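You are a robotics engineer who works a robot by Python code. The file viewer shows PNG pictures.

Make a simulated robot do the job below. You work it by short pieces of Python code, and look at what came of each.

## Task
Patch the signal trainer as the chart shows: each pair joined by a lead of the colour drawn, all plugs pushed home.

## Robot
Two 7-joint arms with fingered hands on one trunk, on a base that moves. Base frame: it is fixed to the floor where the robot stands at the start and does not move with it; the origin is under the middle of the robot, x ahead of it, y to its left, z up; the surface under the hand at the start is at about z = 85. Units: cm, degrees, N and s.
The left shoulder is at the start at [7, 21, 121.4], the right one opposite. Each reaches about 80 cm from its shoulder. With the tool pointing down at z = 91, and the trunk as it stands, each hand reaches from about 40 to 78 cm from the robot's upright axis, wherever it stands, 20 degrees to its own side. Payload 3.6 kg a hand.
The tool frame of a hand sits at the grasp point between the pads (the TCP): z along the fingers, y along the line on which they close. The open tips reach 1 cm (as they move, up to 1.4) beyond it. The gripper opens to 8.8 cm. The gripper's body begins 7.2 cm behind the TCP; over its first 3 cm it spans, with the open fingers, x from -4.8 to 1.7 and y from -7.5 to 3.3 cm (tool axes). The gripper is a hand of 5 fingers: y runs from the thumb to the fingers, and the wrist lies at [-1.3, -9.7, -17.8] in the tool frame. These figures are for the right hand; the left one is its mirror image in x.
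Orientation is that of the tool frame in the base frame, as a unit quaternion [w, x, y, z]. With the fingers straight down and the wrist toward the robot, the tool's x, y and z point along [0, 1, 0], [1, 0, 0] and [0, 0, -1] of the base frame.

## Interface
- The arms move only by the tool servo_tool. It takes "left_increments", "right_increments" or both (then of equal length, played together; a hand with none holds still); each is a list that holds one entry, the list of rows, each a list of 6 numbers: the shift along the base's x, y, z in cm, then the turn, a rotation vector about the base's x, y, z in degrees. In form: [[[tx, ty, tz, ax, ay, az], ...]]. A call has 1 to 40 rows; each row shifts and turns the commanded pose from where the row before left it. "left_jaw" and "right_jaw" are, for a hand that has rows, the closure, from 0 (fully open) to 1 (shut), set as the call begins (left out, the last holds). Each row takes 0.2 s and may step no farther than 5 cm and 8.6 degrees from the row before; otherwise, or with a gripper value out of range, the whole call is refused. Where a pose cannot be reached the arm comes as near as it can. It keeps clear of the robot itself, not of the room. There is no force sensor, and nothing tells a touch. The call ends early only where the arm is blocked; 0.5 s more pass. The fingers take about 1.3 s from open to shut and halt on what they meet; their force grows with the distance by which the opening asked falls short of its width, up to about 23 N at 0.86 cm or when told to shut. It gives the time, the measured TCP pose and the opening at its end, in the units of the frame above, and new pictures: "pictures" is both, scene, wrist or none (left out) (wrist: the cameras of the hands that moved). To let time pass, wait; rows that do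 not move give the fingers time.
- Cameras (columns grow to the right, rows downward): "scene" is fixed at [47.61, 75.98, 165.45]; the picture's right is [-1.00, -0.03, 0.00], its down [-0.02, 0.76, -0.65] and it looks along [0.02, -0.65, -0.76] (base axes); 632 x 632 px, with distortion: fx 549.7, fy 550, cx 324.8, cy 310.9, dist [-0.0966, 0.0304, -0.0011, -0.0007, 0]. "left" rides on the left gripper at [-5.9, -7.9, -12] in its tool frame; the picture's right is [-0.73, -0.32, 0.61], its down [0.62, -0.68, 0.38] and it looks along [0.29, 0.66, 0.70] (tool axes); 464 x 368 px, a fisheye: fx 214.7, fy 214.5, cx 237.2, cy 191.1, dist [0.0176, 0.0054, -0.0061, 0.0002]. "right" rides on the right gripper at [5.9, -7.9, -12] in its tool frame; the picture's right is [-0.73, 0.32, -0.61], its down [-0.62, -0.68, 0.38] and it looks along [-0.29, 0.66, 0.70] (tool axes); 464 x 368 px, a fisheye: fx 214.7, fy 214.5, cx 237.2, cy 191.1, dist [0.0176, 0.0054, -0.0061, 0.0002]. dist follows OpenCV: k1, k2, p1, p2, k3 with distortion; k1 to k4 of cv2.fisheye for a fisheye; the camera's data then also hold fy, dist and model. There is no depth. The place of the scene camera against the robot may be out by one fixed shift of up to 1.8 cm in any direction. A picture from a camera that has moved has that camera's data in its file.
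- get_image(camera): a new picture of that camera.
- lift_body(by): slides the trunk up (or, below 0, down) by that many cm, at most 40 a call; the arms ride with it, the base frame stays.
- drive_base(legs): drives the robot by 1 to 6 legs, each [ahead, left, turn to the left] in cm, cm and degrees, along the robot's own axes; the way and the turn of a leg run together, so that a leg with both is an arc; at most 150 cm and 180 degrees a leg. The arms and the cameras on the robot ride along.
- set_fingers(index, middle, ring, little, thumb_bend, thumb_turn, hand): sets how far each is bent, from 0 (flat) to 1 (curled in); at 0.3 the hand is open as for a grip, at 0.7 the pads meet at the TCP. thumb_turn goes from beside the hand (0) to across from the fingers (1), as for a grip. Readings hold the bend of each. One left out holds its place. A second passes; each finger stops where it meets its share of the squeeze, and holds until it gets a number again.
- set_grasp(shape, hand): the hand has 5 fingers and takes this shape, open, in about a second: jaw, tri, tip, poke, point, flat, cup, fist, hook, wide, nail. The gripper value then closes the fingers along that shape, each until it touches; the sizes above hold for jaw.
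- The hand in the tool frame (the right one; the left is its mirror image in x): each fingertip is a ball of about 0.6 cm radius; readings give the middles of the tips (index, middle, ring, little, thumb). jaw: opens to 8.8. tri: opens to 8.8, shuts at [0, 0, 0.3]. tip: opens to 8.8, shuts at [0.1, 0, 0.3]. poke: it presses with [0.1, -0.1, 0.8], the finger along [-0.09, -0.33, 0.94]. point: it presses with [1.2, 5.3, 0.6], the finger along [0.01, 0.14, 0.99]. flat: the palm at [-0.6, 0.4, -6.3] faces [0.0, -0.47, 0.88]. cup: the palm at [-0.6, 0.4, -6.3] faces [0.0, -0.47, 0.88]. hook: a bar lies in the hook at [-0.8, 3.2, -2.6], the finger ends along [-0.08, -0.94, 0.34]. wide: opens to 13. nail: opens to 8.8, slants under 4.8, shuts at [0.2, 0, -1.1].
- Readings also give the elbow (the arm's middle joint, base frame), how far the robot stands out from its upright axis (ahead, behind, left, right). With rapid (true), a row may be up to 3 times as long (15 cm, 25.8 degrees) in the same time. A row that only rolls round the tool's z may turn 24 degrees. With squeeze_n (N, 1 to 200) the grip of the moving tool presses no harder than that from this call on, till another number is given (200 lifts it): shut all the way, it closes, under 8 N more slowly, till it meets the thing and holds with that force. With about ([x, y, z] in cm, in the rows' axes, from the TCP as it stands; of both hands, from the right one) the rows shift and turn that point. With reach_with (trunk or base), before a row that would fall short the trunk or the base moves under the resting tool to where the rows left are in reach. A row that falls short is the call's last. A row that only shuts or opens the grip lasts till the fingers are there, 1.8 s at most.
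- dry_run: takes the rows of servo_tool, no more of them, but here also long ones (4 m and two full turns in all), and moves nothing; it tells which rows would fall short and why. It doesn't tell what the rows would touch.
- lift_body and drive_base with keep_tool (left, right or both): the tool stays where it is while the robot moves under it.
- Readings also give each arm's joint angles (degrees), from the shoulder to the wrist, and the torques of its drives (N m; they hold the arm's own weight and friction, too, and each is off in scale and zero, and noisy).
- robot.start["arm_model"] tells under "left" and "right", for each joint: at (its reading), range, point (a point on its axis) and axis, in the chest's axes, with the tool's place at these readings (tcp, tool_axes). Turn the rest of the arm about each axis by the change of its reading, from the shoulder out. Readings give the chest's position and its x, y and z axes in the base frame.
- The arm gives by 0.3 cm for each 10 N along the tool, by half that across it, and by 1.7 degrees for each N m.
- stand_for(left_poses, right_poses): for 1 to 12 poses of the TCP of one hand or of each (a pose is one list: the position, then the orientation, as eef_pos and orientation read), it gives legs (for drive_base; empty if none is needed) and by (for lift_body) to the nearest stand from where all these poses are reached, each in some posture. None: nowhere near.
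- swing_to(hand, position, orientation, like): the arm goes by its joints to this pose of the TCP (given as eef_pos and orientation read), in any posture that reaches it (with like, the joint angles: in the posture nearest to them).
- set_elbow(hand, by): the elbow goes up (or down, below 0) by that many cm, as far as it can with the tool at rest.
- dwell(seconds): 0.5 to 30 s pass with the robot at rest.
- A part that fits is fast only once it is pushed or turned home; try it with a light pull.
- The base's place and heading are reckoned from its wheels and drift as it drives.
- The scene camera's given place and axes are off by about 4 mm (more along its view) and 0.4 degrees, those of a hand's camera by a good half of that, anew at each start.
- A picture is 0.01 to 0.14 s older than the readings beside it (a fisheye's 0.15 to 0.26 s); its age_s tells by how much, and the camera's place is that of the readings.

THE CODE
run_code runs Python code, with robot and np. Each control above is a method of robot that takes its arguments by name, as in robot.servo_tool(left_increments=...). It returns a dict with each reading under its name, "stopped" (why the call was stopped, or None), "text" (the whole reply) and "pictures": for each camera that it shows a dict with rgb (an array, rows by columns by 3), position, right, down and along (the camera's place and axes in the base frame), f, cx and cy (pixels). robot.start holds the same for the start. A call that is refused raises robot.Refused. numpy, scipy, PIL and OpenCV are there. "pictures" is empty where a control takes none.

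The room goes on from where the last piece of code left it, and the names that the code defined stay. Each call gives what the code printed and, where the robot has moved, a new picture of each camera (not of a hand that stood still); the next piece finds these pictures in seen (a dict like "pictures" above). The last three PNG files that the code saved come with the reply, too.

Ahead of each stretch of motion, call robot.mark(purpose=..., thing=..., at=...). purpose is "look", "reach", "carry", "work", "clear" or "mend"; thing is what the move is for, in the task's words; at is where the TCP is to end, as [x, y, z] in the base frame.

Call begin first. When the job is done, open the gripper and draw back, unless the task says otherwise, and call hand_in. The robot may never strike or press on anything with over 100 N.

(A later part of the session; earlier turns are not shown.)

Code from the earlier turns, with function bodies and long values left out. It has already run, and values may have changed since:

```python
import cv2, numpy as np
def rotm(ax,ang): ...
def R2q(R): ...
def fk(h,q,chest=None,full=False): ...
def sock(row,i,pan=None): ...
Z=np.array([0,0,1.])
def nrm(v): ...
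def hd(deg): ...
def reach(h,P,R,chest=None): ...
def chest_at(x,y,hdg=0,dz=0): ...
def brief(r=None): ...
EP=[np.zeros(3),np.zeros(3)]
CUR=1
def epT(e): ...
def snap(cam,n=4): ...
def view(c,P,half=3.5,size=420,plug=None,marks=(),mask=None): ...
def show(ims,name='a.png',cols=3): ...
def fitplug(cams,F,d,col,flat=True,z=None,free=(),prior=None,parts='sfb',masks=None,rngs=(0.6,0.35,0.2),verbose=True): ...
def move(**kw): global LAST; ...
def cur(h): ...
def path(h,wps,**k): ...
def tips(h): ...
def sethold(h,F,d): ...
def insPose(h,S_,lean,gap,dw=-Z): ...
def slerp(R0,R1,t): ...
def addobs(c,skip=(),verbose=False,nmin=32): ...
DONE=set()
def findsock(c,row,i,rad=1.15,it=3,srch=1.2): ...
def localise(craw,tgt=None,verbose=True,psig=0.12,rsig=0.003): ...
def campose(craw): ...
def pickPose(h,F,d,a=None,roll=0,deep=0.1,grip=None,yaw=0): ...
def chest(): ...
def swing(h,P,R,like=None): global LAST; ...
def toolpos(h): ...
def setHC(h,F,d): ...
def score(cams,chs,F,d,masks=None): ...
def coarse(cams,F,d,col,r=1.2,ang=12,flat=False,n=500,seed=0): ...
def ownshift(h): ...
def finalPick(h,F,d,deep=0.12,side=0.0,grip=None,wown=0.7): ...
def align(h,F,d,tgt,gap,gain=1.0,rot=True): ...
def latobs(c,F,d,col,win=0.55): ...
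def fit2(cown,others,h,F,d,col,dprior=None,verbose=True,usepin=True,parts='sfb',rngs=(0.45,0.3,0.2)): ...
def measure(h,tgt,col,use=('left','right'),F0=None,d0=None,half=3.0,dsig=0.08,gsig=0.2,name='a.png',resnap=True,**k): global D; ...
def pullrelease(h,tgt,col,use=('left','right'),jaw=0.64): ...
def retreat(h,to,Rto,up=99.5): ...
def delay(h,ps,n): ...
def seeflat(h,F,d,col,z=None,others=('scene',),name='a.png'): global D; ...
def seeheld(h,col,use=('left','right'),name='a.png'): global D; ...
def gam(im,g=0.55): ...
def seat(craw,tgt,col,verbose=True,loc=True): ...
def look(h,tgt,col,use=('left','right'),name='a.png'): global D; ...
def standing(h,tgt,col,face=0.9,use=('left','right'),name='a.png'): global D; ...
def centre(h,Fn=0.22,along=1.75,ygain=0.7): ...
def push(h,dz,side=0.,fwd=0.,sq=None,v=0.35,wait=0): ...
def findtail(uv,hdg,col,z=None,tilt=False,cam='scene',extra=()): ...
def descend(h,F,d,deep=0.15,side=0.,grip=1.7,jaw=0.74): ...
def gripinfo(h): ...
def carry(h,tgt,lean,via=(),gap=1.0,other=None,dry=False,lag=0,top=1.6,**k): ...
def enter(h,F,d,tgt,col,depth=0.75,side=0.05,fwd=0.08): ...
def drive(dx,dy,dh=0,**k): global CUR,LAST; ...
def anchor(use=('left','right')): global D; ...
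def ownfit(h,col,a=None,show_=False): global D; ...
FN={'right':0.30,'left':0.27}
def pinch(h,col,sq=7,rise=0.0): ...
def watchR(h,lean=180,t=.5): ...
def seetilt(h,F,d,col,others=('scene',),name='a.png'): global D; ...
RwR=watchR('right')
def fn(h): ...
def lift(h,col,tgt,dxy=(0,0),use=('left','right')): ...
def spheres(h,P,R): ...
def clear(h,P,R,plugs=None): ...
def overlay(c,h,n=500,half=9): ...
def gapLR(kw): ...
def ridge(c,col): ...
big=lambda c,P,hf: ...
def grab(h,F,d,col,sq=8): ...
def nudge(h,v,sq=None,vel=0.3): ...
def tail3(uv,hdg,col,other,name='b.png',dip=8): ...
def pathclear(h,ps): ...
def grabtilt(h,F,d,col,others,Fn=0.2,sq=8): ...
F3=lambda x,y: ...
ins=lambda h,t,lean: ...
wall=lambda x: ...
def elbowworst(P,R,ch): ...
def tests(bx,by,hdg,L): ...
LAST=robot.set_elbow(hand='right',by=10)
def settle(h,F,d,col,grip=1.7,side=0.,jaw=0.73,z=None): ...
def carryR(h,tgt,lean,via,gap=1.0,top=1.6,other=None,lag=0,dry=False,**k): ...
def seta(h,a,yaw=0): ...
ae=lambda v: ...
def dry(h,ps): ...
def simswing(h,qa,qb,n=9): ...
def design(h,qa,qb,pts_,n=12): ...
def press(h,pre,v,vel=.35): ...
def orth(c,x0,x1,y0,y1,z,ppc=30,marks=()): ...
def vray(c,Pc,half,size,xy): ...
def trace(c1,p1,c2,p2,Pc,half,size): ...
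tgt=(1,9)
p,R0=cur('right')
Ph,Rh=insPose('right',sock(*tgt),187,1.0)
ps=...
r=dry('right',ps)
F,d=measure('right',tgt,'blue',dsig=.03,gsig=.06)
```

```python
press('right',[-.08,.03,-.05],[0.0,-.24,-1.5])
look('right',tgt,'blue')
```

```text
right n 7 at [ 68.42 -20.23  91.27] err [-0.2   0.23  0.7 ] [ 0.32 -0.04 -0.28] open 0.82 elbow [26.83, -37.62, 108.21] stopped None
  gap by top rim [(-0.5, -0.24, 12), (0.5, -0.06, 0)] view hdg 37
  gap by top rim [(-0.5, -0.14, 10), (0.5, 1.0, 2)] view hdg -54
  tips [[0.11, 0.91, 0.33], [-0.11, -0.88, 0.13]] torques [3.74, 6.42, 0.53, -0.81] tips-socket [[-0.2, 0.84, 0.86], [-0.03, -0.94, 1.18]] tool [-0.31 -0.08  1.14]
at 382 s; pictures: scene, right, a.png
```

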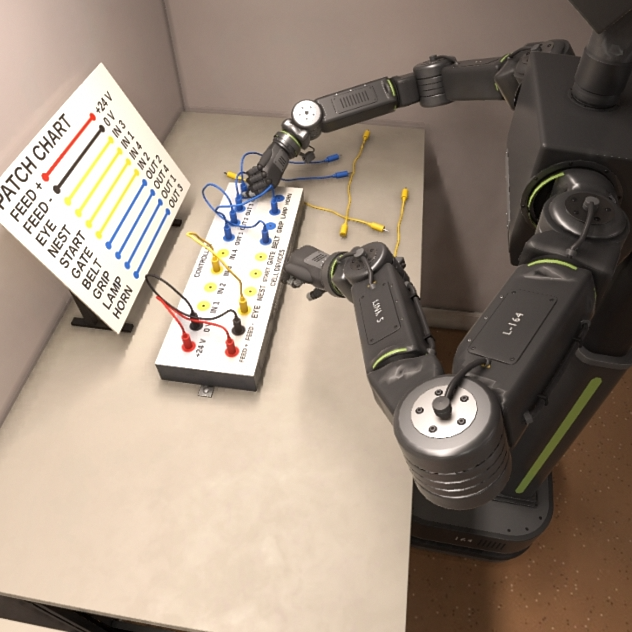

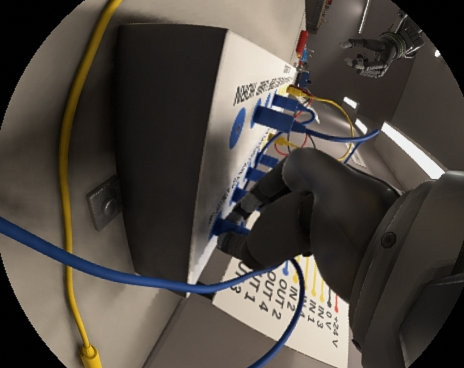

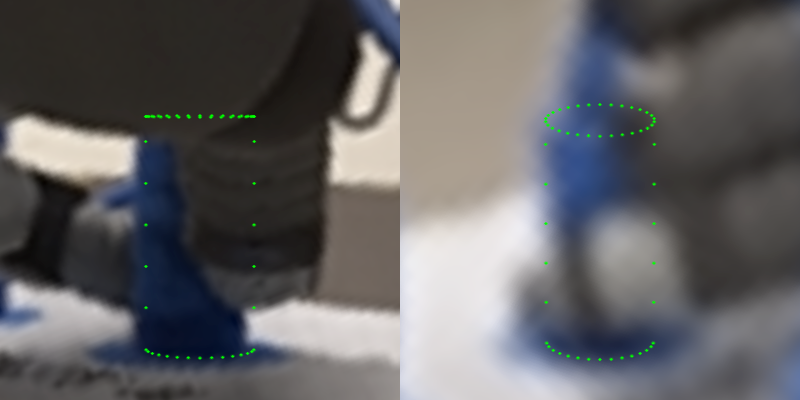

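```python
pullrelease('right',tgt,'blue',jaw=0.67); DONE.add(tgt)
cs=localise(snap('scene',3)); cl=localise(snap('left',6))
show([gam(view(c,np.array([54,-34,88.]),16,620),.85) for c in (cs,cl)],'b.png')
```

```text
right n 4 at [ 68.35 -20.18  91.45] err [-0.17  0.12 -0.07] [ 0.14  0.3  -0.24] open 0.76 elbow [26.54, -38.0, 108.65] stopped None
 pull torques [9.59, 7.22, 4.74, 1.29]
right n 1 at [ 68.35 -20.21  91.48] err [-0.17  0.09 -0.04] [ 0.14  0.3  -0.24] open 3.11 elbow [26.54, -38.0, 108.65] stopped None
  gap by top rim [(-0.5, 0.06, 24), (0.5, 0.04, 18)] view hdg 38
  gap by top rim [(-0.5, -0.16, 9), (0.5, 0.96, 1)] view hdg -54
  tips [[0.0, 1.98, 0.29], [-0.02, -2.11, 0.19]] torques [9.27, 4.96, 4.97, 2.31] tips-socket [[-0.15, 1.74, 1.35], [0.29, -2.33, 1.5]] tool [-0.14 -0.26  1.54]
scene 6 sockets; own [ 0.05 -0.03  0.03] [-0.02 -0.03  0.02] rms 0.04 target []
left 6 sockets; own [-0.02 -0.01  0.  ] [0.   0.08 0.07] rms 0.05 target []
at 385 s; pictures: scene, right, a.png, b.png
```

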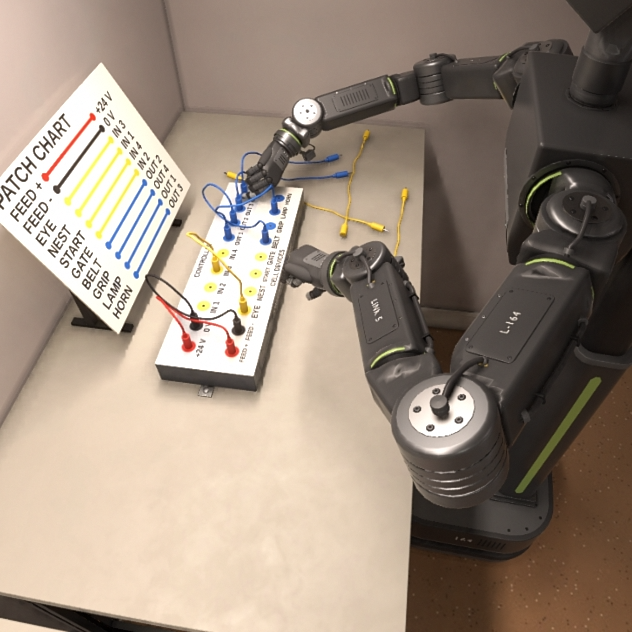

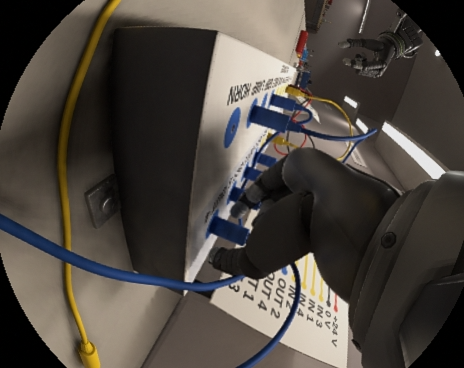

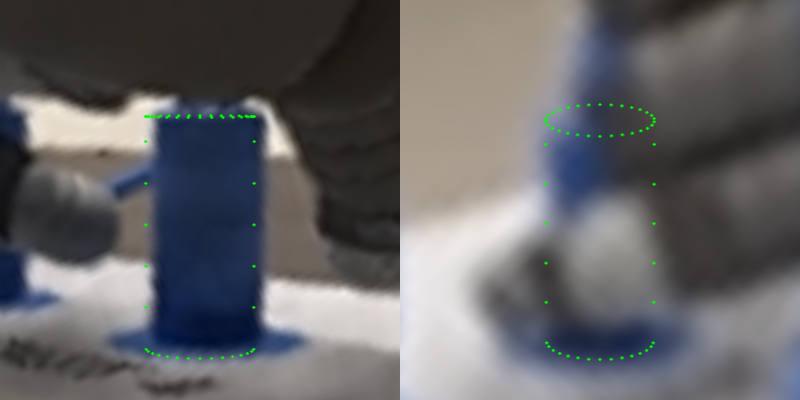

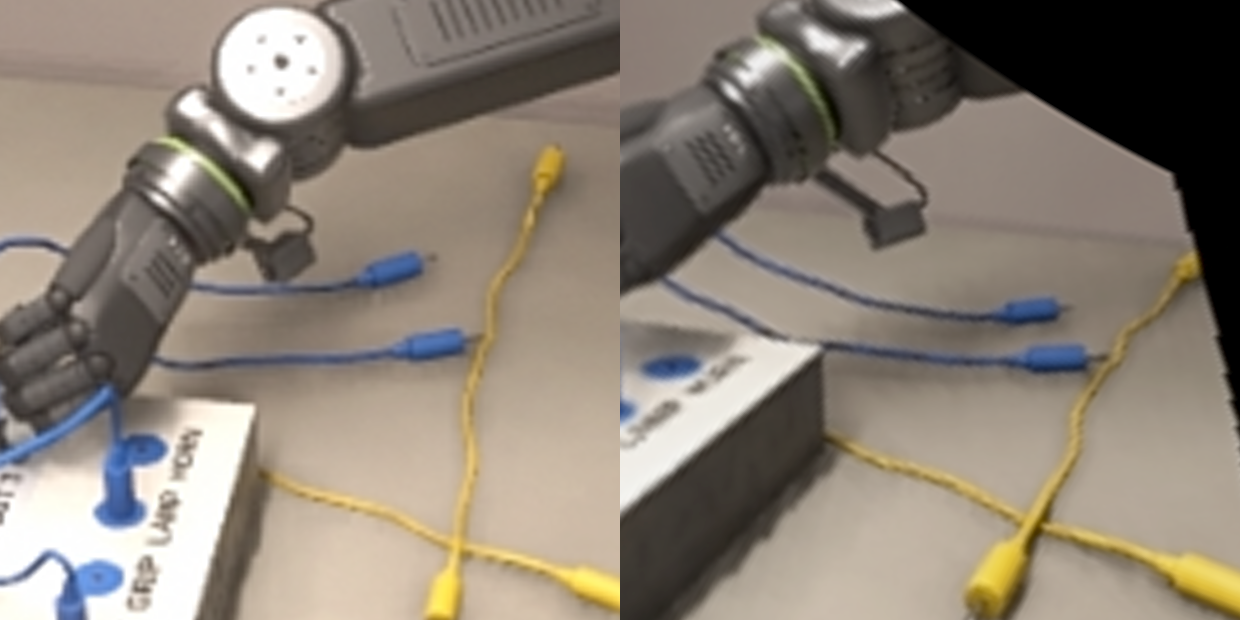

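```python
def tail2(uv,hdg,col,cams,dip=0):
    F,d,im=findtail(uv,hdg,col)
    F,d=fitplug(cams,F,d,col,flat=False,prior=lambda F,d:[(F[2]-85.75)/.04,(d[2]+np.radians(dip))/.06],rngs=(.45,.3,.25)); print('dip %.1f'%np.degrees(np.arcsin(d[2])))
    return F,d,[view(c,F-1.3*d,4,400,plug=(F,d)) for c in cams]
FD,dD,i1=tail2((340,174.5),-160,'blue',[cs,cl]); FC,dC,i2=tail2((333,158),-150,'blue',[cs,cl]); show(i1+i2,cols=4)
RwF=rotm(Z,np.radians(-10))@RwR
L=[('Dtail','left',pickPose('left',FD,dD,a=38)),('Ctail','left',pickPose('left',FC,dC,a=38)),('n9','left',ins('left',(0,9),182)),('n7','left',ins('left',(0,7),176)),('Rw','right',(np.array([70,-42,98.]),RwF)),('Bl','right',pickPose('right',F3(47.1,-13.1),hd(82))),('f5','right',ins('right',(1,5),180)),('Btail','left',pickPose('left',F3(55,-26),hd(-122))),('n4','left',ins('left',(0,4),176))]
for b in [(9.3,8.1,-10),(11,0,-23),(11,2,-28),(9,0,-18),(12,-2,-20)]: tests(*b,L)
Rz,t=epT(EP[CUR]); ps_=lambda P,R:(Rz.T@(P-t)).tolist()+[float(x) for x in R2q(Rz.T@R)]
print(robot.stand_for(left_poses=[ps_(*x[2]) for x in L[:4]])['text'])
```

```text
F [ 46.23 -34.94  85.72] d [-0.932, -0.362, -0.0] hdg -158.8 {} n [38] med px [0.18] sd [0.04 0.07 0.  ] [2.73 0.17]
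F [ 46.27 -34.93  85.76] d [-0.886, -0.458, -0.066] hdg -152.7 {} n [38, 38] med px [0.17, 0.13] sd [0.06 0.08 0.04] [4.01 2.07]
dip -3.8
F [ 48.66 -42.04  85.72] d [-0.85, -0.527, -0.0] hdg -148.2 {} n [38] med px [0.17] sd [0.05 0.06 0.  ] [2.67 0.17]
F [ 48.76 -41.96  85.77] d [-0.792, -0.608, -0.057] hdg -142.5 {} n [38, 38] med px [0.12, 0.12] sd [0.05 0.08 0.05] [3.28 1.93]
dip -3.3
(9.3, 8.1, -10) Dtail X5 | Ctail X13 | n9 m20(j2) | n7 m31(j6) | Rw m23(j6) w14 | Bl m22(j4) w6 | f5 m43(j3) w21 | Btail m13(j2) | n4 m30(j4)
(11, 0, -23) Dtail m28(j2) | Ctail m14(j2) | n9 m15(j6) | n7 m20(j4) | Rw m33(j6) w6 | Bl m23(j4) w1 | f5 m22(j2) w20 | Btail m32(j6) | n4 m14(j4)
(11, 2, -28) Dtail m30(j2) | Ctail m17(j2) | n9 m12(j6) | n7 m19(j4) | Rw m27(j6) w12 | Bl m27(j4) w3 | f5 m16(j2) w22 | Btail m32(j6) | n4 m11(j4)
(9, 0, -18) Dtail m21(j2) | Ctail m5(j2) | n9 m20(j6) | n7 m27(j4) | Rw m33(j6) w6 | Bl m23(j4) w1 | f5 m27(j2) w20 | Btail m34(j6) | n4 m21(j4)
(12, -2, -20) Dtail m28(j2) | Ctail m15(j2) | n9 m15(j6) | n7 m19(j4) | Rw m38(j6) w1 | Bl m19(j4) w-0 | f5 m26(j2) w18 | Btail m32(j6) | n4 m13(j4)
legs: [[15.0, -15.0, 0.0]]
by: 0.0
at 385 s; pictures: scene, a.png
```

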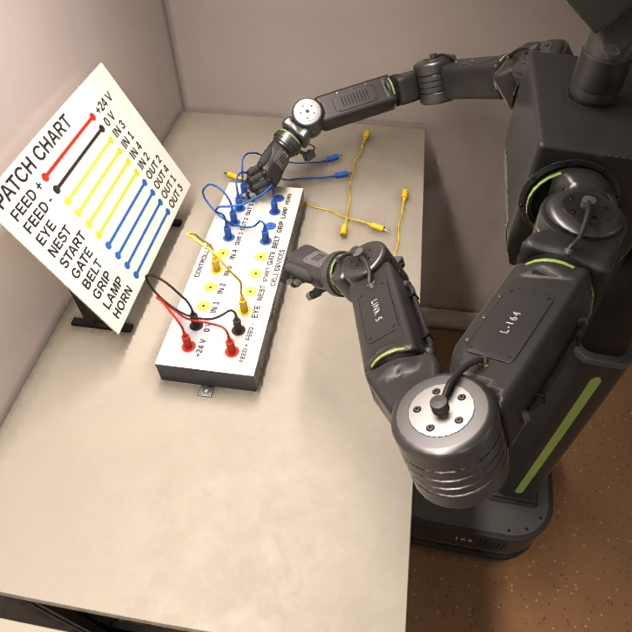

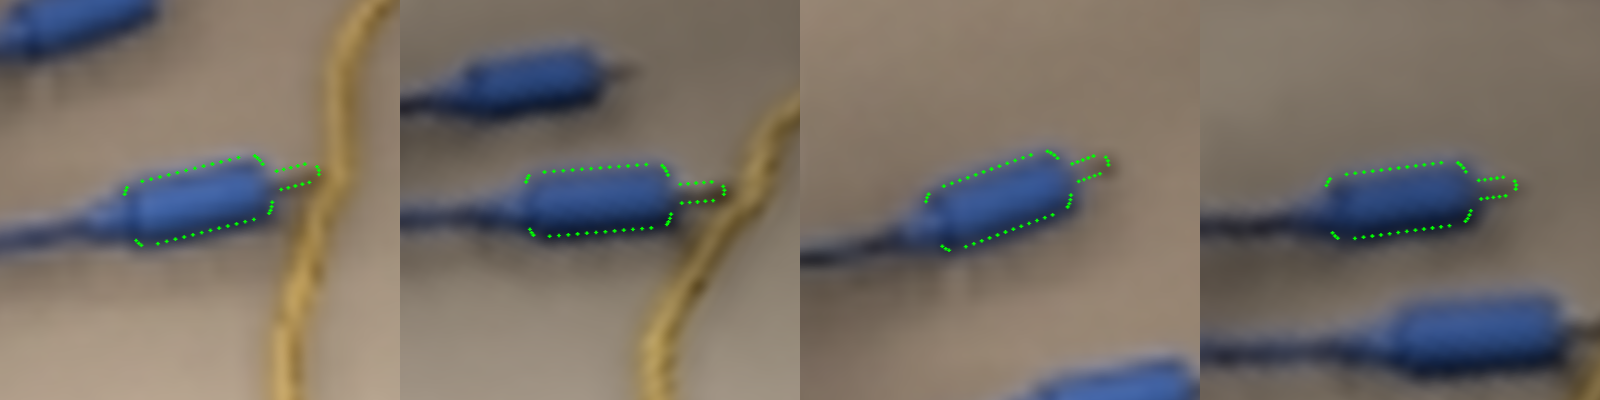

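```python
print(RwR@[-1.3,-9.7,-17.8])
RwF=rotm(Z,np.radians(-15))@RwR
L=[('Dtail','left',pickPose('left',FD,dD,a=38)),('Ctail','left',pickPose('left',FC,dC,a=38)),('n9','left',ins('left',(0,9),176)),('n7','left',ins('left',(0,7),174)),('Rhi','right',(np.array([68,-40,113.]),RwF)),('Rlo','right',(np.array([68,-43,98.]),RwF)),('Bl','right',pickPose('right',F3(47.1,-13.1),hd(82))),('f5','right',ins('right',(1,5),180)),('Btail','left',pickPose('left',F3(55,-26),hd(-122))),('n4','left',ins('left',(0,4),174))]
for b in [(13,0,-27),(13,2,-30),(12,1,-30),(14,3,-33),(12,-1,-25)]: tests(*b,L)
ch=chest_at(12.5,1,-29)
for nm,h,(P,R) in L[:6]:
    q,e=reach(h,P,R,ch); pts=fk(h,q,ch,True)[2]; print(nm,q.round(),'elbow',pts[3].round(),'wrist',pts[5].round())
```

```text
[-10.85 -10.49  13.59]
(13, 0, -27) Dtail m30(j6) | Ctail m20(j2) | n9 m17(j6) | n7 m14(j4) | Rhi m26(j6) w2 | Rlo m39(j6) w3 | Bl m23(j4) w1 | f5 m19(j2) w20 | Btail m31(j6) | n4 m9(j4)
(13, 2, -30) Dtail m31(j6) | Ctail m20(j2) | n9 m15(j6) | n7 m14(j4) | Rhi m25(j6) w5 | Rlo m35(j6) w6 | Bl m25(j4) w3 | f5 m17(j2) w21 | Btail m30(j6) | n4 m8(j4)
(12, 1, -30) Dtail m31(j6) | Ctail m22(j2) | n9 m17(j6) | n7 m15(j4) | Rhi m25(j6) w5 | Rlo m36(j6) w6 | Bl m27(j4) w3 | f5 m13(j2) w22 | Btail m31(j6) | n4 m9(j4)
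(14, 3, -33) Dtail m31(j6) | Ctail m21(j2) | n9 m12(j6) | n7 m12(j4) | Rhi m24(j6) w7 | Rlo m33(j6) w8 | Bl m26(j4) w4 | f5 m15(j2) w22 | Btail m30(j6) | n4 m5(j4)
(12, -1, -25) Dtail m31(j6) | Ctail m19(j2) | n9 m19(j6) | n7 m16(j4) | Rhi m26(j6) w1 | Rlo m40(j6) w2 | Bl m23(j4) w1 | f5 m19(j2) w20 | Btail m32(j6) | n4 m12(j4)
Dtail [ 40.  11. -60.  83.  54. -50.  29.] elbow [49.  8. 99.] wrist [ 53. -20. 100.]
Ctail [ 42.  -2. -55.  67.  43. -47.  35.] elbow [ 46.   2. 100.] wrist [ 53. -26. 100.]
n9 [ 39.  34. -69. 118.  -6. -64.  -3.] elbow [ 52.  20. 101.] wrist [ 48.  -9. 103.]
n7 [ 30.  53. -62. 129.  -4. -54.  -2.] elbow [ 50.  30. 104.] wrist [ 49.   1. 103.]
Rhi [ 82.  30. -63.  66.  96. -55. -32.] elbow [ 27. -46. 119.] wrist [ 55. -47. 127.]
Rlo [ 70.  29. -68.  56. 107. -44. -53.] elbow [ 26. -45. 113.] wrist [ 55. -50. 112.]
at 385 s; pictures: none, as the robot has not moved
```

```python
p,R=cur('right')
psR=path('right',[(p+[-2.8,-.5,2.0],R),(np.array([61.5,-22.5,100.]),slerp(R,RwF,.15)),(np.array([62.5,-29,110.]),slerp(R,RwF,.6)),(np.array([68,-40,113.]),RwF)],v=4.0)
pathclear('right',psR[:4]); r=dry('right',psR); print(len(psR),r)
if r=='OK':
    robot.mark(purpose="clear",thing="blue plug in OUT4",at=[68,-40,113]); move(right=psR); brief()
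    robot.mark(purpose="reach",thing="free plug of the OUT4 lead",at=[50,-41,86])
    drive(5.3,-5.4,-19,keep_tool='right'); print(LAST['stands out'],[l for l in LAST['text'].split('\n') if 'short' in l])
```

```text
[ 67.  -20.5  92.4] panel 1.57 tI | table 6.84 pI tips 6.54 6.63 | plug 1.03 tI-(1, 9)
[ 64.5 -21.1  94.8] panel 3.94 tT | table 9.00 tI tips 8.92 8.91 | plug 2.39 pI-(0, 8)
[ 62.1 -21.9  98.1] panel 7.14 tT | table 9.00 tI tips 12.34 12.11 | plug 5.29 pI-(0, 8)
[ 61.5 -22.8 100.9] panel 9.85 tT | table 9.00 tI tips 15.21 14.77 | plug 8.30 tI-(0, 8)
14 OK
right n 14 at [ 67.76 -40.05 113.24] err [-0.24 -0.05  0.24] [ 0.39  0.33 -0.09] open 3.09 elbow [25.71, -41.92, 121.93] stopped None
t 388.2 stopped None base [8.92, 7.58, -10.0] chest z 121.6
left [53.84, 14.22, 99.03] open 2.65 q [87.5, 70.4, -110.5, 142.7, 15.3, -45.3, 69.0] elbow [37.48, 52.61, 119.85]
right [67.22, -40.59, 113.24] open 3.09 q [89.2, 59.4, -77.4, 64.3, 117.3, -52.9, -44.9] elbow [25.71, -41.92, 121.93]
t 391.6 stopped None base [12.57, 1.18, -29.3] chest z 121.91
left [56.63, -7.31, 98.76] open 2.65 q [86.7, 70.3, -110.7, 142.4, 14.1, -45.1, 69.5] elbow [54.1, 34.08, 120.01]
right [67.51, -40.48, 113.3] open 3.09 q [90.7, 32.9, -80.9, 66.1, 110.9, -47.0, -34.7] elbow [24.92, -46.44, 122.71]
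[72.3, 26.7, 55.5, 42.1] []
at 392 s; pictures: scene, right, left
```

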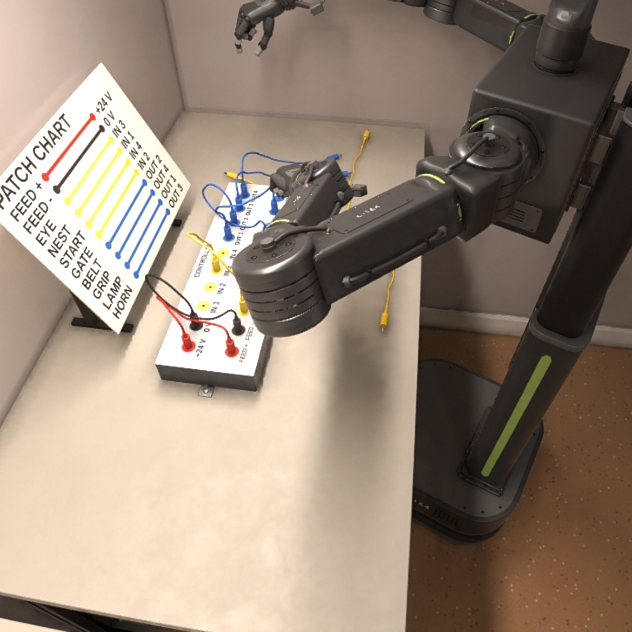

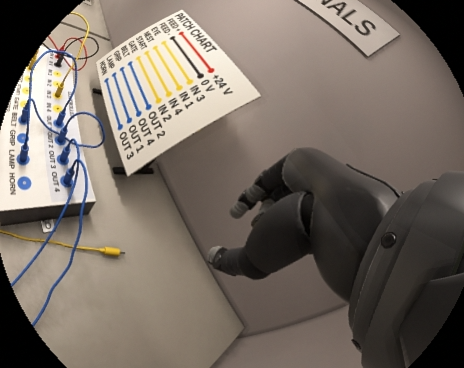

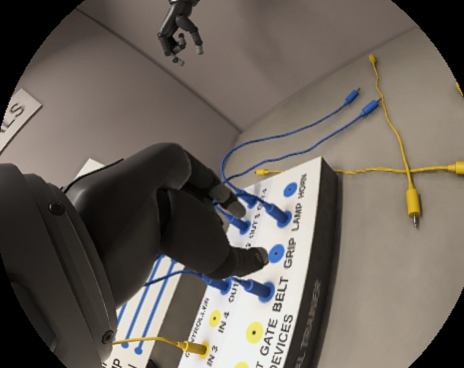

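```python
LAST=robot.dwell(seconds=0.5); anchor()
cl=localise(snap('left',6)); cr=localise(snap('right',6))
show([gam(view(cr,np.array([65,-25,92.]),12,620),.8),gam(view(cl,np.array([60,-30,90.]),15,620),.8)],'b.png')
for nm,(F,d) in dict(D=(FD,dD),C=(FC,dC)).items():
    F,d=coarse([cl],np.r_[F[:2],85.75],nrm(d*[1,1,0]),'blue',r=.5,ang=8,flat=True,n=300); F,d=fitplug([cl],F,d,'blue',z=85.75,rngs=(.3,.2,.2))
```

```text
epoch [0.49 0.16] 0.14 [4, 4] [[-0.03, 0.09, -0.04], [0.04, 0.09, -0.03]]
left 4 sockets; own [-0.02  0.09 -0.04] [-0.06  0.05  0.04] rms 0.05 target []
right 4 sockets; own [ 0.04  0.09 -0.03] [ 0.13 -0.06  0.09] rms 0.10 target []
F [ 46.2  -34.95  85.75] d [-0.942, -0.335, -0.0] hdg -160.4 {} n [38] med px [0.1] sd [0.03 0.05 0.  ] [1.85 0.17]
F [ 48.69 -42.09  85.75] d [-0.859, -0.512, 0.0] hdg -149.2 {} n [38] med px [0.08] sd [0.03 0.05 0.  ] [2.   0.17]
at 392 s; pictures: scene, b.png
```

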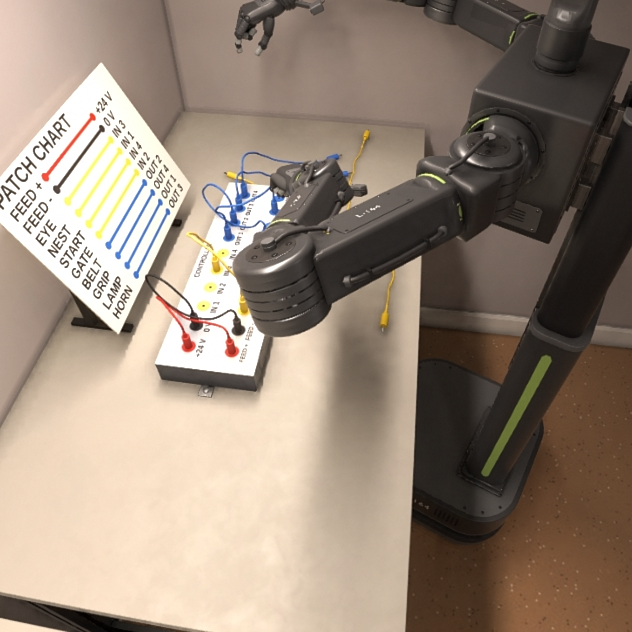

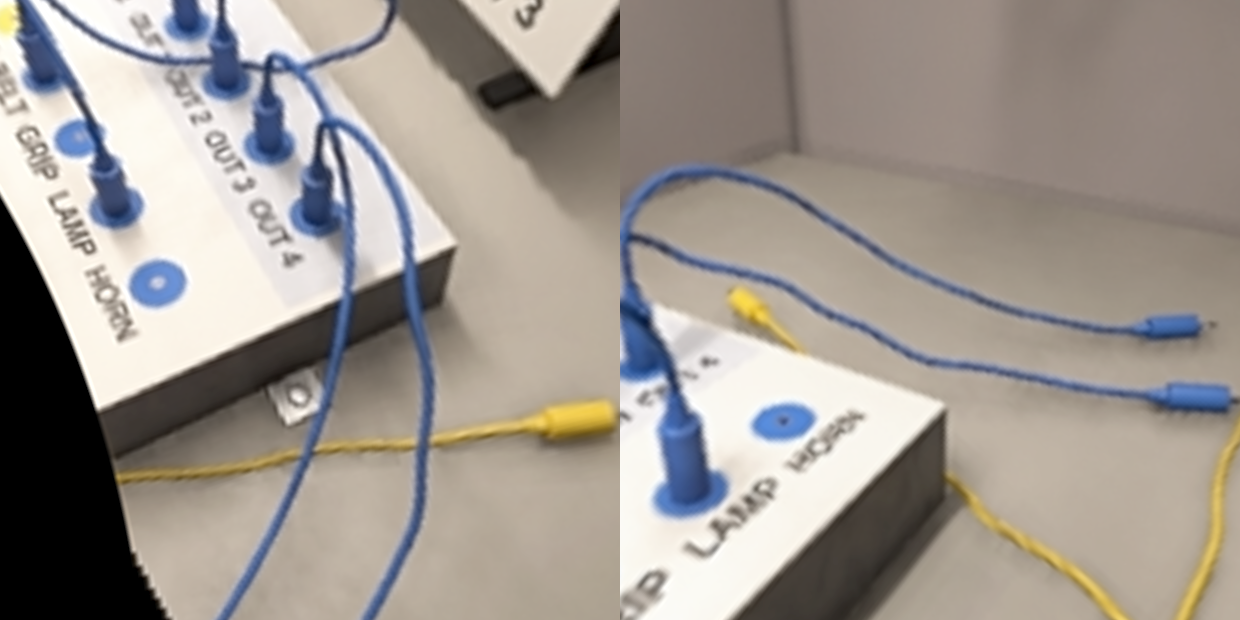

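```python
FD,dD=np.array([46.2,-34.95,85.75]),hd(-160); FC,dC=np.array([48.7,-42.1,85.75]),hd(-149)
Pk,Rk=pickPose('left',FD,dD,a=37); print(clear('left',Pk,Rk))
p,R=cur('left')
psL=path('left',[(np.array([51,-22,98.]),slerp(R,Rk,.55)),(Pk+[0,1.5,6],Rk),(Pk+[0,0,1.4],Rk)],v=3.6)
pathclear('left',psL[::2]); r=dry('left',psL); print(len(psL),r,gapLR(dict(left=psL,right=[cur('right')])))
```

```text
panel 2.26 pa4 | table 0.40 pL tips -0.08 -0.08 | plug 5.25 wrist-(0, 8)
[56.4 -8.7 98.8] panel 7.52 tT | table 9.00 tI tips 13.38 12.19 | plug 6.96 tI-(0, 8)
[ 53.6 -15.1  98.6] panel 8.30 tT | table 9.00 tI tips 13.01 12.12 | plug 7.55 pR-(0, 8)
[ 51.2 -21.5  98.1] panel 8.41 tI | table 9.00 tI tips 12.35 11.79 | plug 9.15 pL-(0, 8)
[ 49.  -28.2  95.8] panel 7.72 pL | table 9.00 tI tips 9.98 9.72 | plug 10.98 pa4-(0, 8)
[ 48.  -33.2  91.3] panel 6.41 pa4 | table 5.85 pL tips 5.36 5.36 | plug 8.45 wrist-(0, 8)
[ 48.  -34.3  87.3] panel 3.21 pa4 | table 1.80 pL tips 1.32 1.32 | plug 6.07 wrist-(0, 8)
11 OK 19.7
at 392 s; pictures: scene
```

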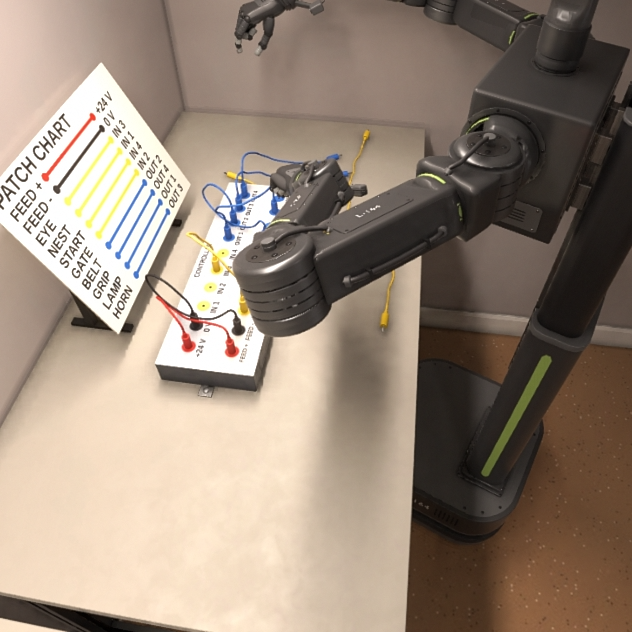

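```python
robot.mark(purpose="reach",thing="free plug of the OUT3 lead",at=Pk.tolist())
move(left=psL,left_jaw=.68); brief()
F,d=seeflat('left',FD,dD,'blue',others=('scene',))
```

```text
left n 11 at [ 48.1  -34.35  87.15] err [ 0.06 -0.01 -0.11] [-0.06  0.04 -0.04] open 2.65 elbow [56.5, 5.65, 112.69] stopped None
t 395.1 stopped None base [12.57, 1.19, -29.3] chest z 122.22
left [47.52, -34.46, 87.15] open 2.65 q [73.7, 13.3, -106.9, 78.0, 101.3, -18.4, 22.5] elbow [56.5, 5.65, 112.69]
right [67.33, -40.58, 113.28] open 3.09 q [90.5, 33.1, -81.0, 66.5, 110.8, -46.7, -34.6] elbow [25.04, -46.49, 122.96]
F [ 46.21 -34.73  85.72] d [-0.952, -0.308, -0.0] hdg -162.1 {} n [23] med px [0.11] sd [0.02 0.02 0.  ] [0.8  0.17]
  ownshift [-0.06 -0.01  0.14] yaw off -2.0
at 395 s; pictures: scene, left, a.png
```

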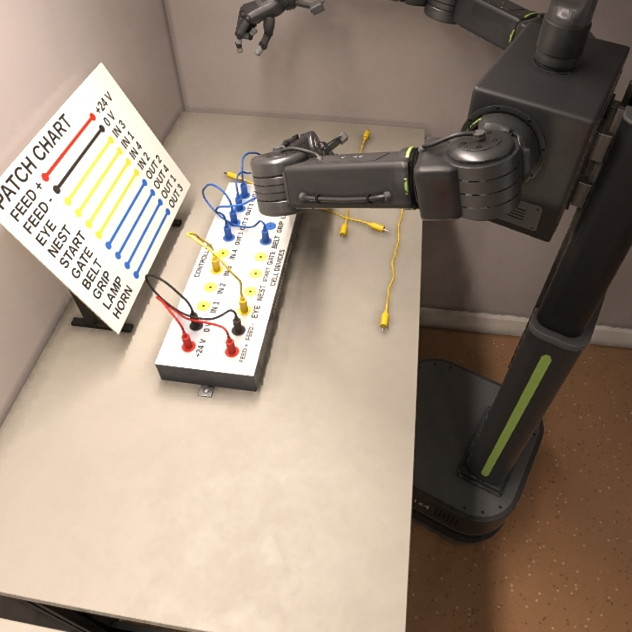

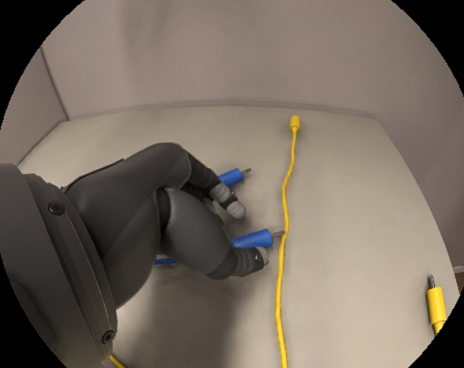

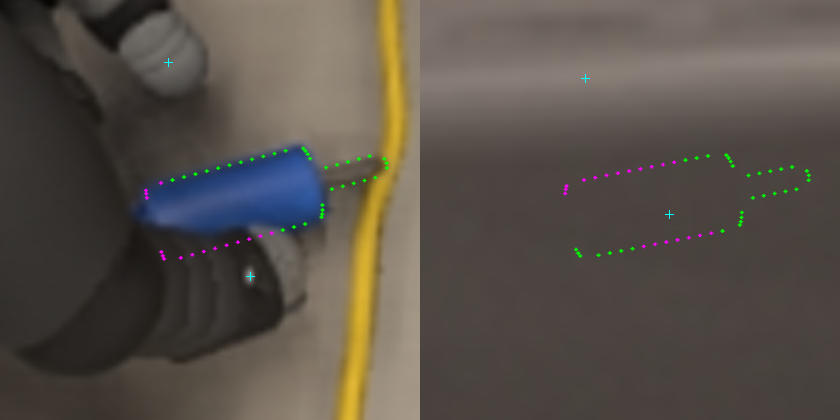

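```python
F,d=grab('left',F,d,'blue'); print(LAST['left_joint torques'][:4])
```

```text
settle 0 to go [-0.03  0.23 -1.3 ] rem 1.30
left n 4 at [ 48.13 -34.23  86.11] err [ 0.12 -0.12  0.16] [-0.13  0.03  0.1 ] open 2.27 elbow [55.74, 5.31, 112.11] stopped None
  settle 1 to go [-0.01  0.16 -0.09] rem 0.09
left n 1 at [ 48.13 -34.19  85.92] err [ 0.13 -0.24  0.14] [-0.13  0.03  0.1 ] open 2.5 elbow [56.1, 5.5, 112.17] stopped None
  settle 2 to go [-0.08  0.01 -0.13] rem 0.13
  grip: tips [[0.03, 1.69, 0.39], [-0.12, -1.78, 0.32]] along 1.72 F.n 0.40 a 36.9 yaw -1.7 opening 2.5
[85.59 85.73]
[8.92, -0.72, 3.51, 0.79]
at 397 s; pictures: scene, left
```

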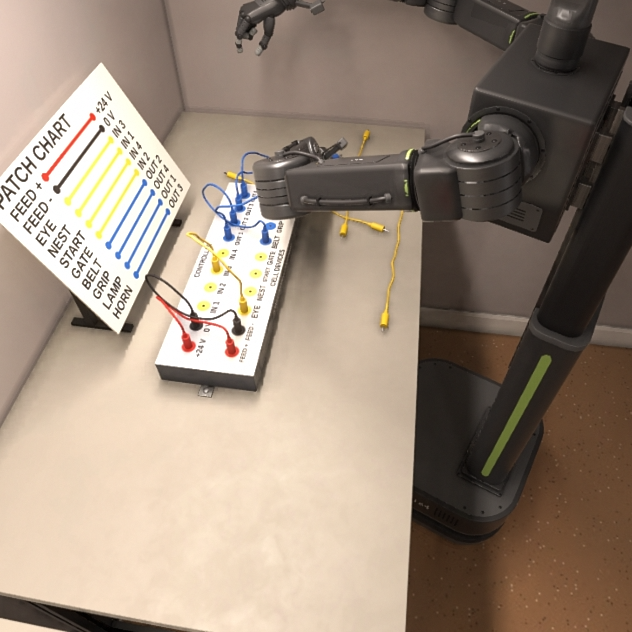

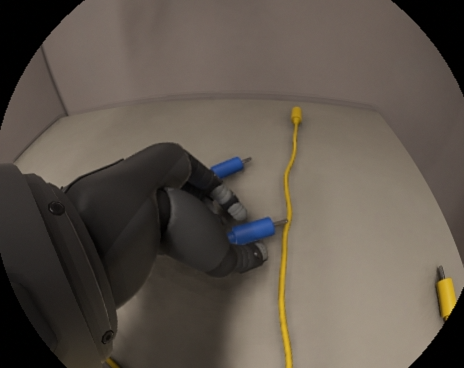

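```python
FN['left']=0.34
def grab(h,F,d,col,sq=8):
    F,d=settle(h,F,d,col); gripinfo(h); print(tips(h)[:,2])
    if 0.12<fn(h)<(0.45 if h=='left' else 0.39): return pinch(h,col,sq=sq)
    return F,d
F,d=pinch('left','blue',sq=8); tgt=(0,9)
if 0.05<fn('left')<0.47:
    F,d=lift('left','blue',tgt,(0.8,0.6),use=('left',)); seta('left',35); F,d=ownfit('left','blue',a=35,show_=True)
```

```text
left n 1 at [ 48.11 -34.29  86.13] err [ 0.11 -0.34  0.35] [-0.36 -0.12  0.07] open 0.14 elbow [55.86, 5.36, 112.18] stopped None
  grip: tips [[-0.03, 1.2, 0.56], [-0.08, -1.06, 0.31]] along 1.64 F.n 0.17 a 37.0 yaw -3.1 opening 0.14
left n 7 at [ 48.9  -33.42  90.41] err [ 0.1  -0.07  0.13] [-0.07 -0.07  0.21] open 0.59 elbow [57.31, 6.62, 115.4] stopped None
  F [ 46.78 -34.05  90.3 ] cam-tool [-1.42 -0.17  1.3 ] [-0.772, -0.043, 0.635]
  grip: tips [[0.01, 0.94, 0.38], [0.0, -1.13, 0.33]] along 1.70 F.n 0.10 a 39.4 yaw -2.4 opening 0.59
  grip: tips [[0.01, 0.94, 0.38], [0.0, -1.13, 0.33]] along 1.74 F.n 0.34 a 35.2 yaw -3.7 opening 0.59
at 400 s; pictures: scene, left, a.png
```

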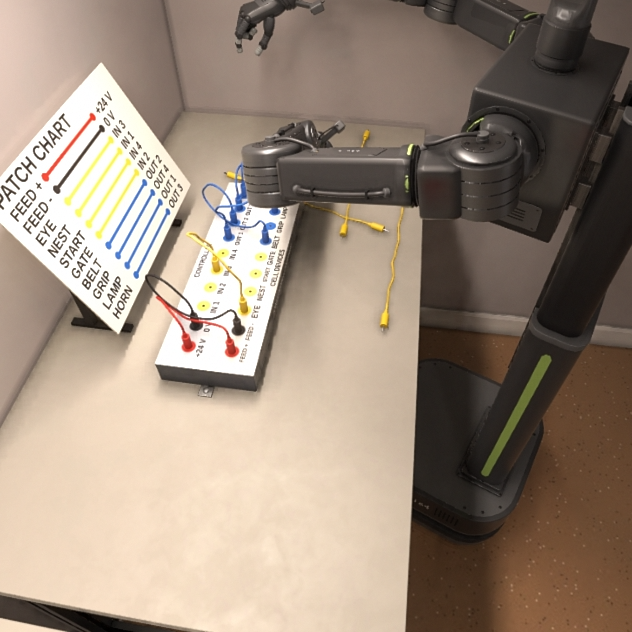

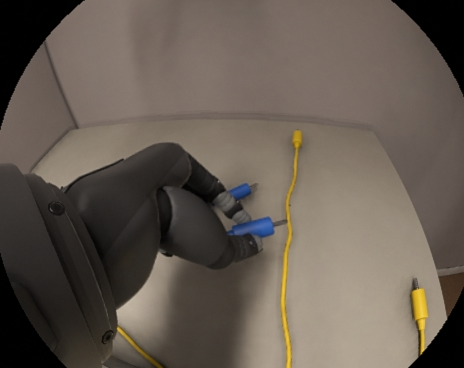

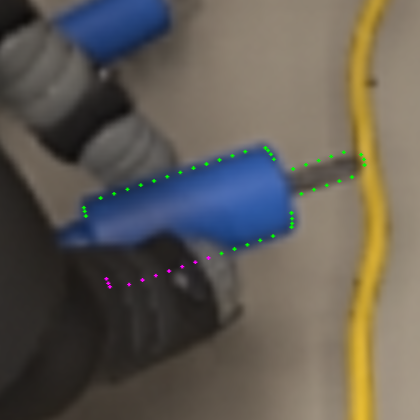

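```python
print(elbowworst(np.array([68,-43,98.]),RwF,chest()))
p,R0=cur('left'); Ph,Rh=insPose('left',sock(*tgt),178,1.0); print(clear('left',Ph-[0,0,2.4],Rh))
ps=path('left',[(np.array([51,-29,96.]),slerp(R0,Rh,.4)),(np.array([56,-22,98.]),slerp(R0,Rh,.9)),(Ph+[0,0,1.6],Rh),(Ph,Rh)],v=2.6,w=6.5)
psR=path('right',[(np.array([68,-43,98.]),RwF)],v=2.2); kw=dict(left=ps,right=delay('right',psR,len(ps)-len(psR)))
pathclear('left',ps[::3]); print(gapLR(kw))
if move(dry=True,**kw):
    robot.mark(purpose="carry",thing="blue plug to HORN",at=Ph.tolist()); move(**kw); brief()
    F,d=measure('left',tgt,'blue')
```

```text
5.080428103706536
panel 1.34 tT | table 7.03 cam tips 6.56 6.31 | plug 1.06 iT-(0, 8)
[ 48.9 -33.1  90.8] panel 6.21 pa4 | table 5.60 pR tips 4.92 4.88 | plug 8.35 wrist-(0, 8)
[ 49.9 -31.   94.1] panel 8.62 dL | table 9.00 tI tips 8.25 8.02 | plug 12.41 pa4-(0, 8)
[ 51.2 -28.7  96.2] panel 8.02 tT | table 9.00 tI tips 10.34 9.97 | plug 14.41 dL-(0, 8)
[ 52.7 -26.1  97.3] panel 7.11 tT | table 9.00 tI tips 11.51 11.10 | plug 12.31 tT-(0, 8)
[ 54.9 -23.2  97.9] panel 6.98 tT | table 9.00 tI tips 12.19 11.82 | plug 8.93 tT-(0, 8)
[ 60.4 -19.5  96.9] panel 5.91 tT | table 9.00 tI tips 11.15 10.88 | plug 2.97 tT-(0, 8)
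16.4
dry: 18 rows; every row is in reach
left n 18 at [ 60.83 -19.27  94.78] err [-0.04 -0.02  0.07] [ 0.05  0.06 -0.35] open 0.59 elbow [58.43, 8.8, 125.12] stopped None
right n 18 at [ 68.3  -42.88  98.02] err [0.3  0.12 0.02] [-0.26 -0.03  0.17] open 3.09 elbow [25.31, -45.01, 114.22] stopped None
t 405.1 stopped None base [12.57, 1.19, -29.3] chest z 121.43
left [60.29, -19.41, 94.78] open 0.59 q [101.0, 20.0, -135.2, 121.7, 4.0, -73.0, 63.4] elbow [58.43, 8.8, 125.12]
right [67.7, -43.04, 98.02] open 3.09 q [73.8, 30.4, -76.7, 57.1, 114.4, -40.2, -54.4] elbow [25.31, -45.01, 114.22]
  own n 27 med 0.15 sd [0.02 0.01 0.01] [0.51 0.67]
    left p0.3:-0.04 p0.4:-0.01 p0.6:+0.00 p0.7:+0.00 p0.9:+0.01 p1.0:+0.01 p1.2:+0.01
    right b-2.5:-0.02 p0.8:+0.03 p1.0:-0.00 p1.1:-0.01 p1.3:+0.00
  cam-tool [-1.47 -0.08  1.31] [-0.835, -0.048, 0.548] | TIP-SOCKET [-0.24 -0.09  1.45] face 2.85 tilt [-1.93 -1.03]
  grip: tips [[-0.1, 1.11, 0.35], [-0.03, -1.1, 0.3]] along 1.72 F.n 0.29 a 33.2 yaw -2.8 opening 0.59
at 405 s; pictures: scene, right, left, a.png
```

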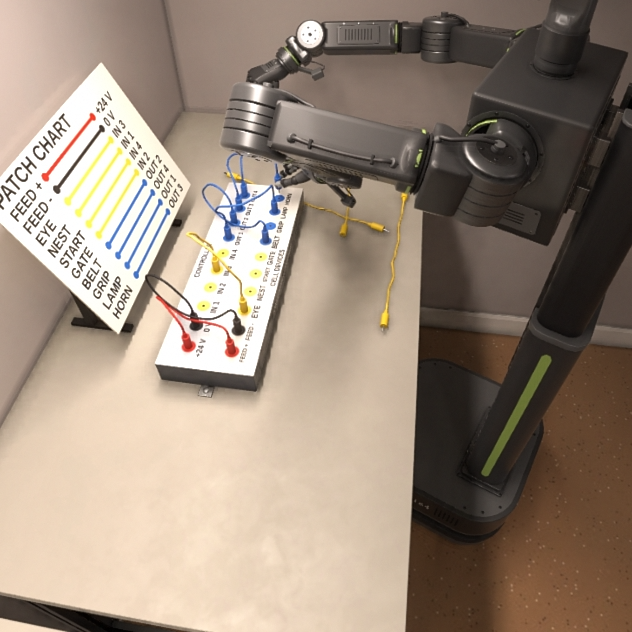

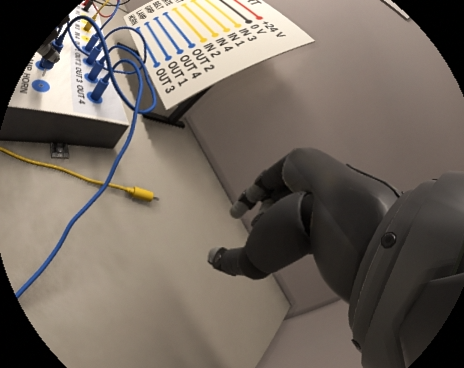

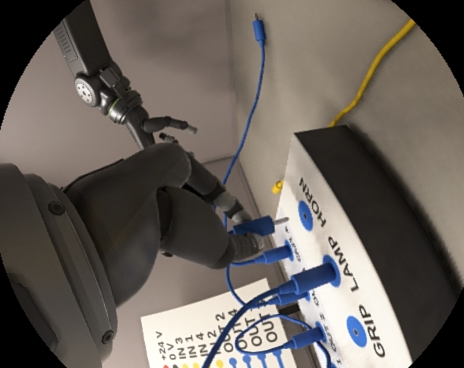

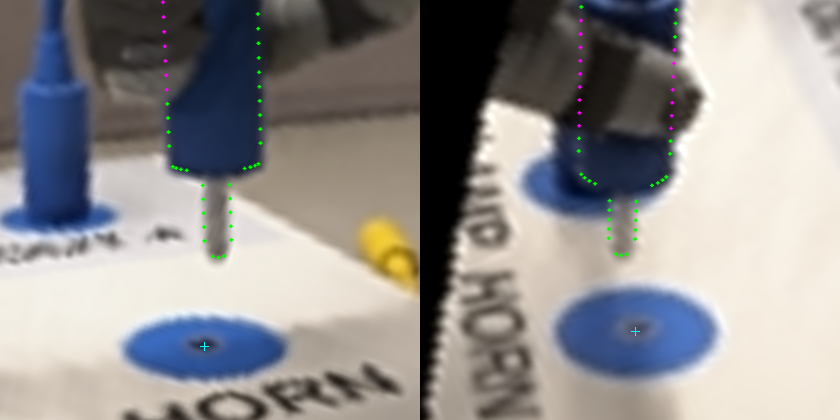

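```python
ps=path('left',[align('left',F,d,tgt,0.35,.7)],v=.45,w=3); assert dry('left',ps)=='OK'
move(left=ps); print(LAST['left_joint angles'])
F,d=measure('left',tgt,'blue',dsig=.03,gsig=.06)
```

```text
left n 4 at [ 61.14 -19.51  93.57] err [ 0.11 -0.31 -0.04] [ 0.1   0.04 -0.04] open 0.59 elbow [59.07, 10.53, 121.2] stopped None
[93.8, 23.4, -129.9, 119.8, 0.9, -74.3, 55.9]
  own n 22 med 0.13 sd [0.01 0.01 0.02] [0.52 0.53]
    left p0.3:+0.01 p0.4:-0.02 p0.6:-0.01 p0.7:+0.01 p0.9:-0.00 p1.0:+0.00 p1.2:+0.02
    right b-2.5:-0.02 b-2.3:-0.00 p0.6:-0.01 p0.7:-0.02 p0.9:-0.01 p1.0:+0.00 p1.2:+0.04
  cam-tool [-1.44  0.    1.45] [-0.834, -0.059, 0.548] | TIP-SOCKET [ 0.26 -0.15  0.37] face 1.77 tilt [-0.66  0.23]
  grip: tips [[-0.1, 1.11, 0.35], [-0.03, -1.1, 0.3]] along 1.76 F.n 0.43 a 33.2 yaw -3.4 opening 0.59
at 406 s; pictures: scene, left, a.png
```

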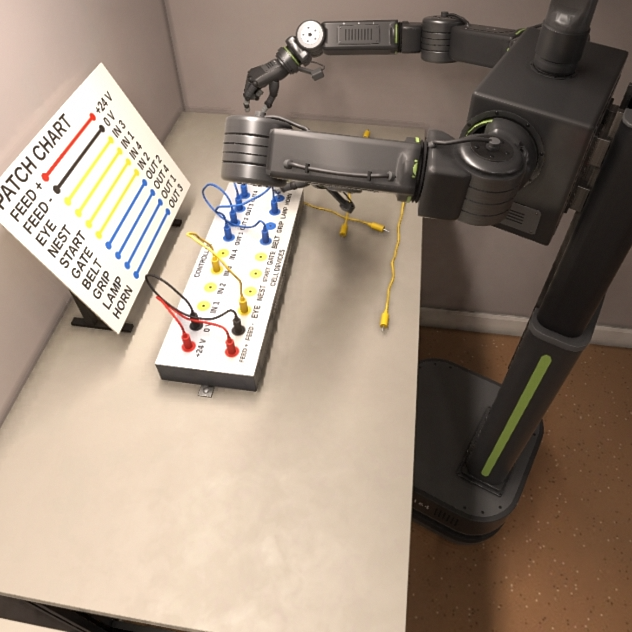

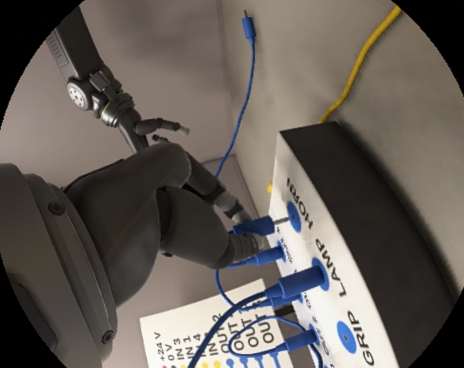

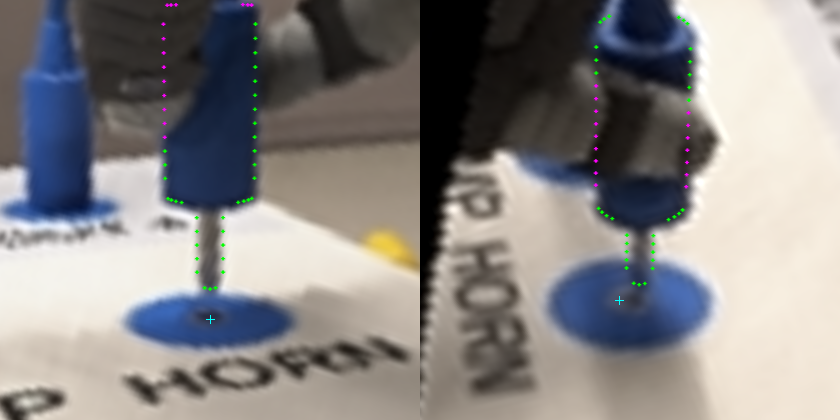

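```python
F=F-0.15*hd(-30)
enter('left',F,d,tgt,'blue',depth=0.8,side=0.03,fwd=0.05)
```

```text
torques before [8.55, 0.42, 4.57, 0.6] tool [-0.13 -0.05  3.77]
left n 5 at [ 61.01 -19.29  92.59] err [ 0.06 -0.2   0.15] [ 0.06  0.04 -0.19] open 0.56 elbow [59.32, 12.0, 118.44] stopped None
  gap by top rim [(-0.5, 0.52, 1), (0.5, 0.72, 29)] view hdg -31
  gap by top rim [(-0.5, 0.62, 5), (0.5, 1.42, 6)] view hdg 75
  tips [[0.04, 1.0, 0.46], [-0.15, -1.04, 0.15]] torques [8.0, 0.29, 3.6, 1.17] tips-socket [[0.27, -1.02, 2.47], [-0.11, 1.01, 2.38]] tool [-0.14 -0.01  2.64]
at 408 s; pictures: scene, left, a.png
```

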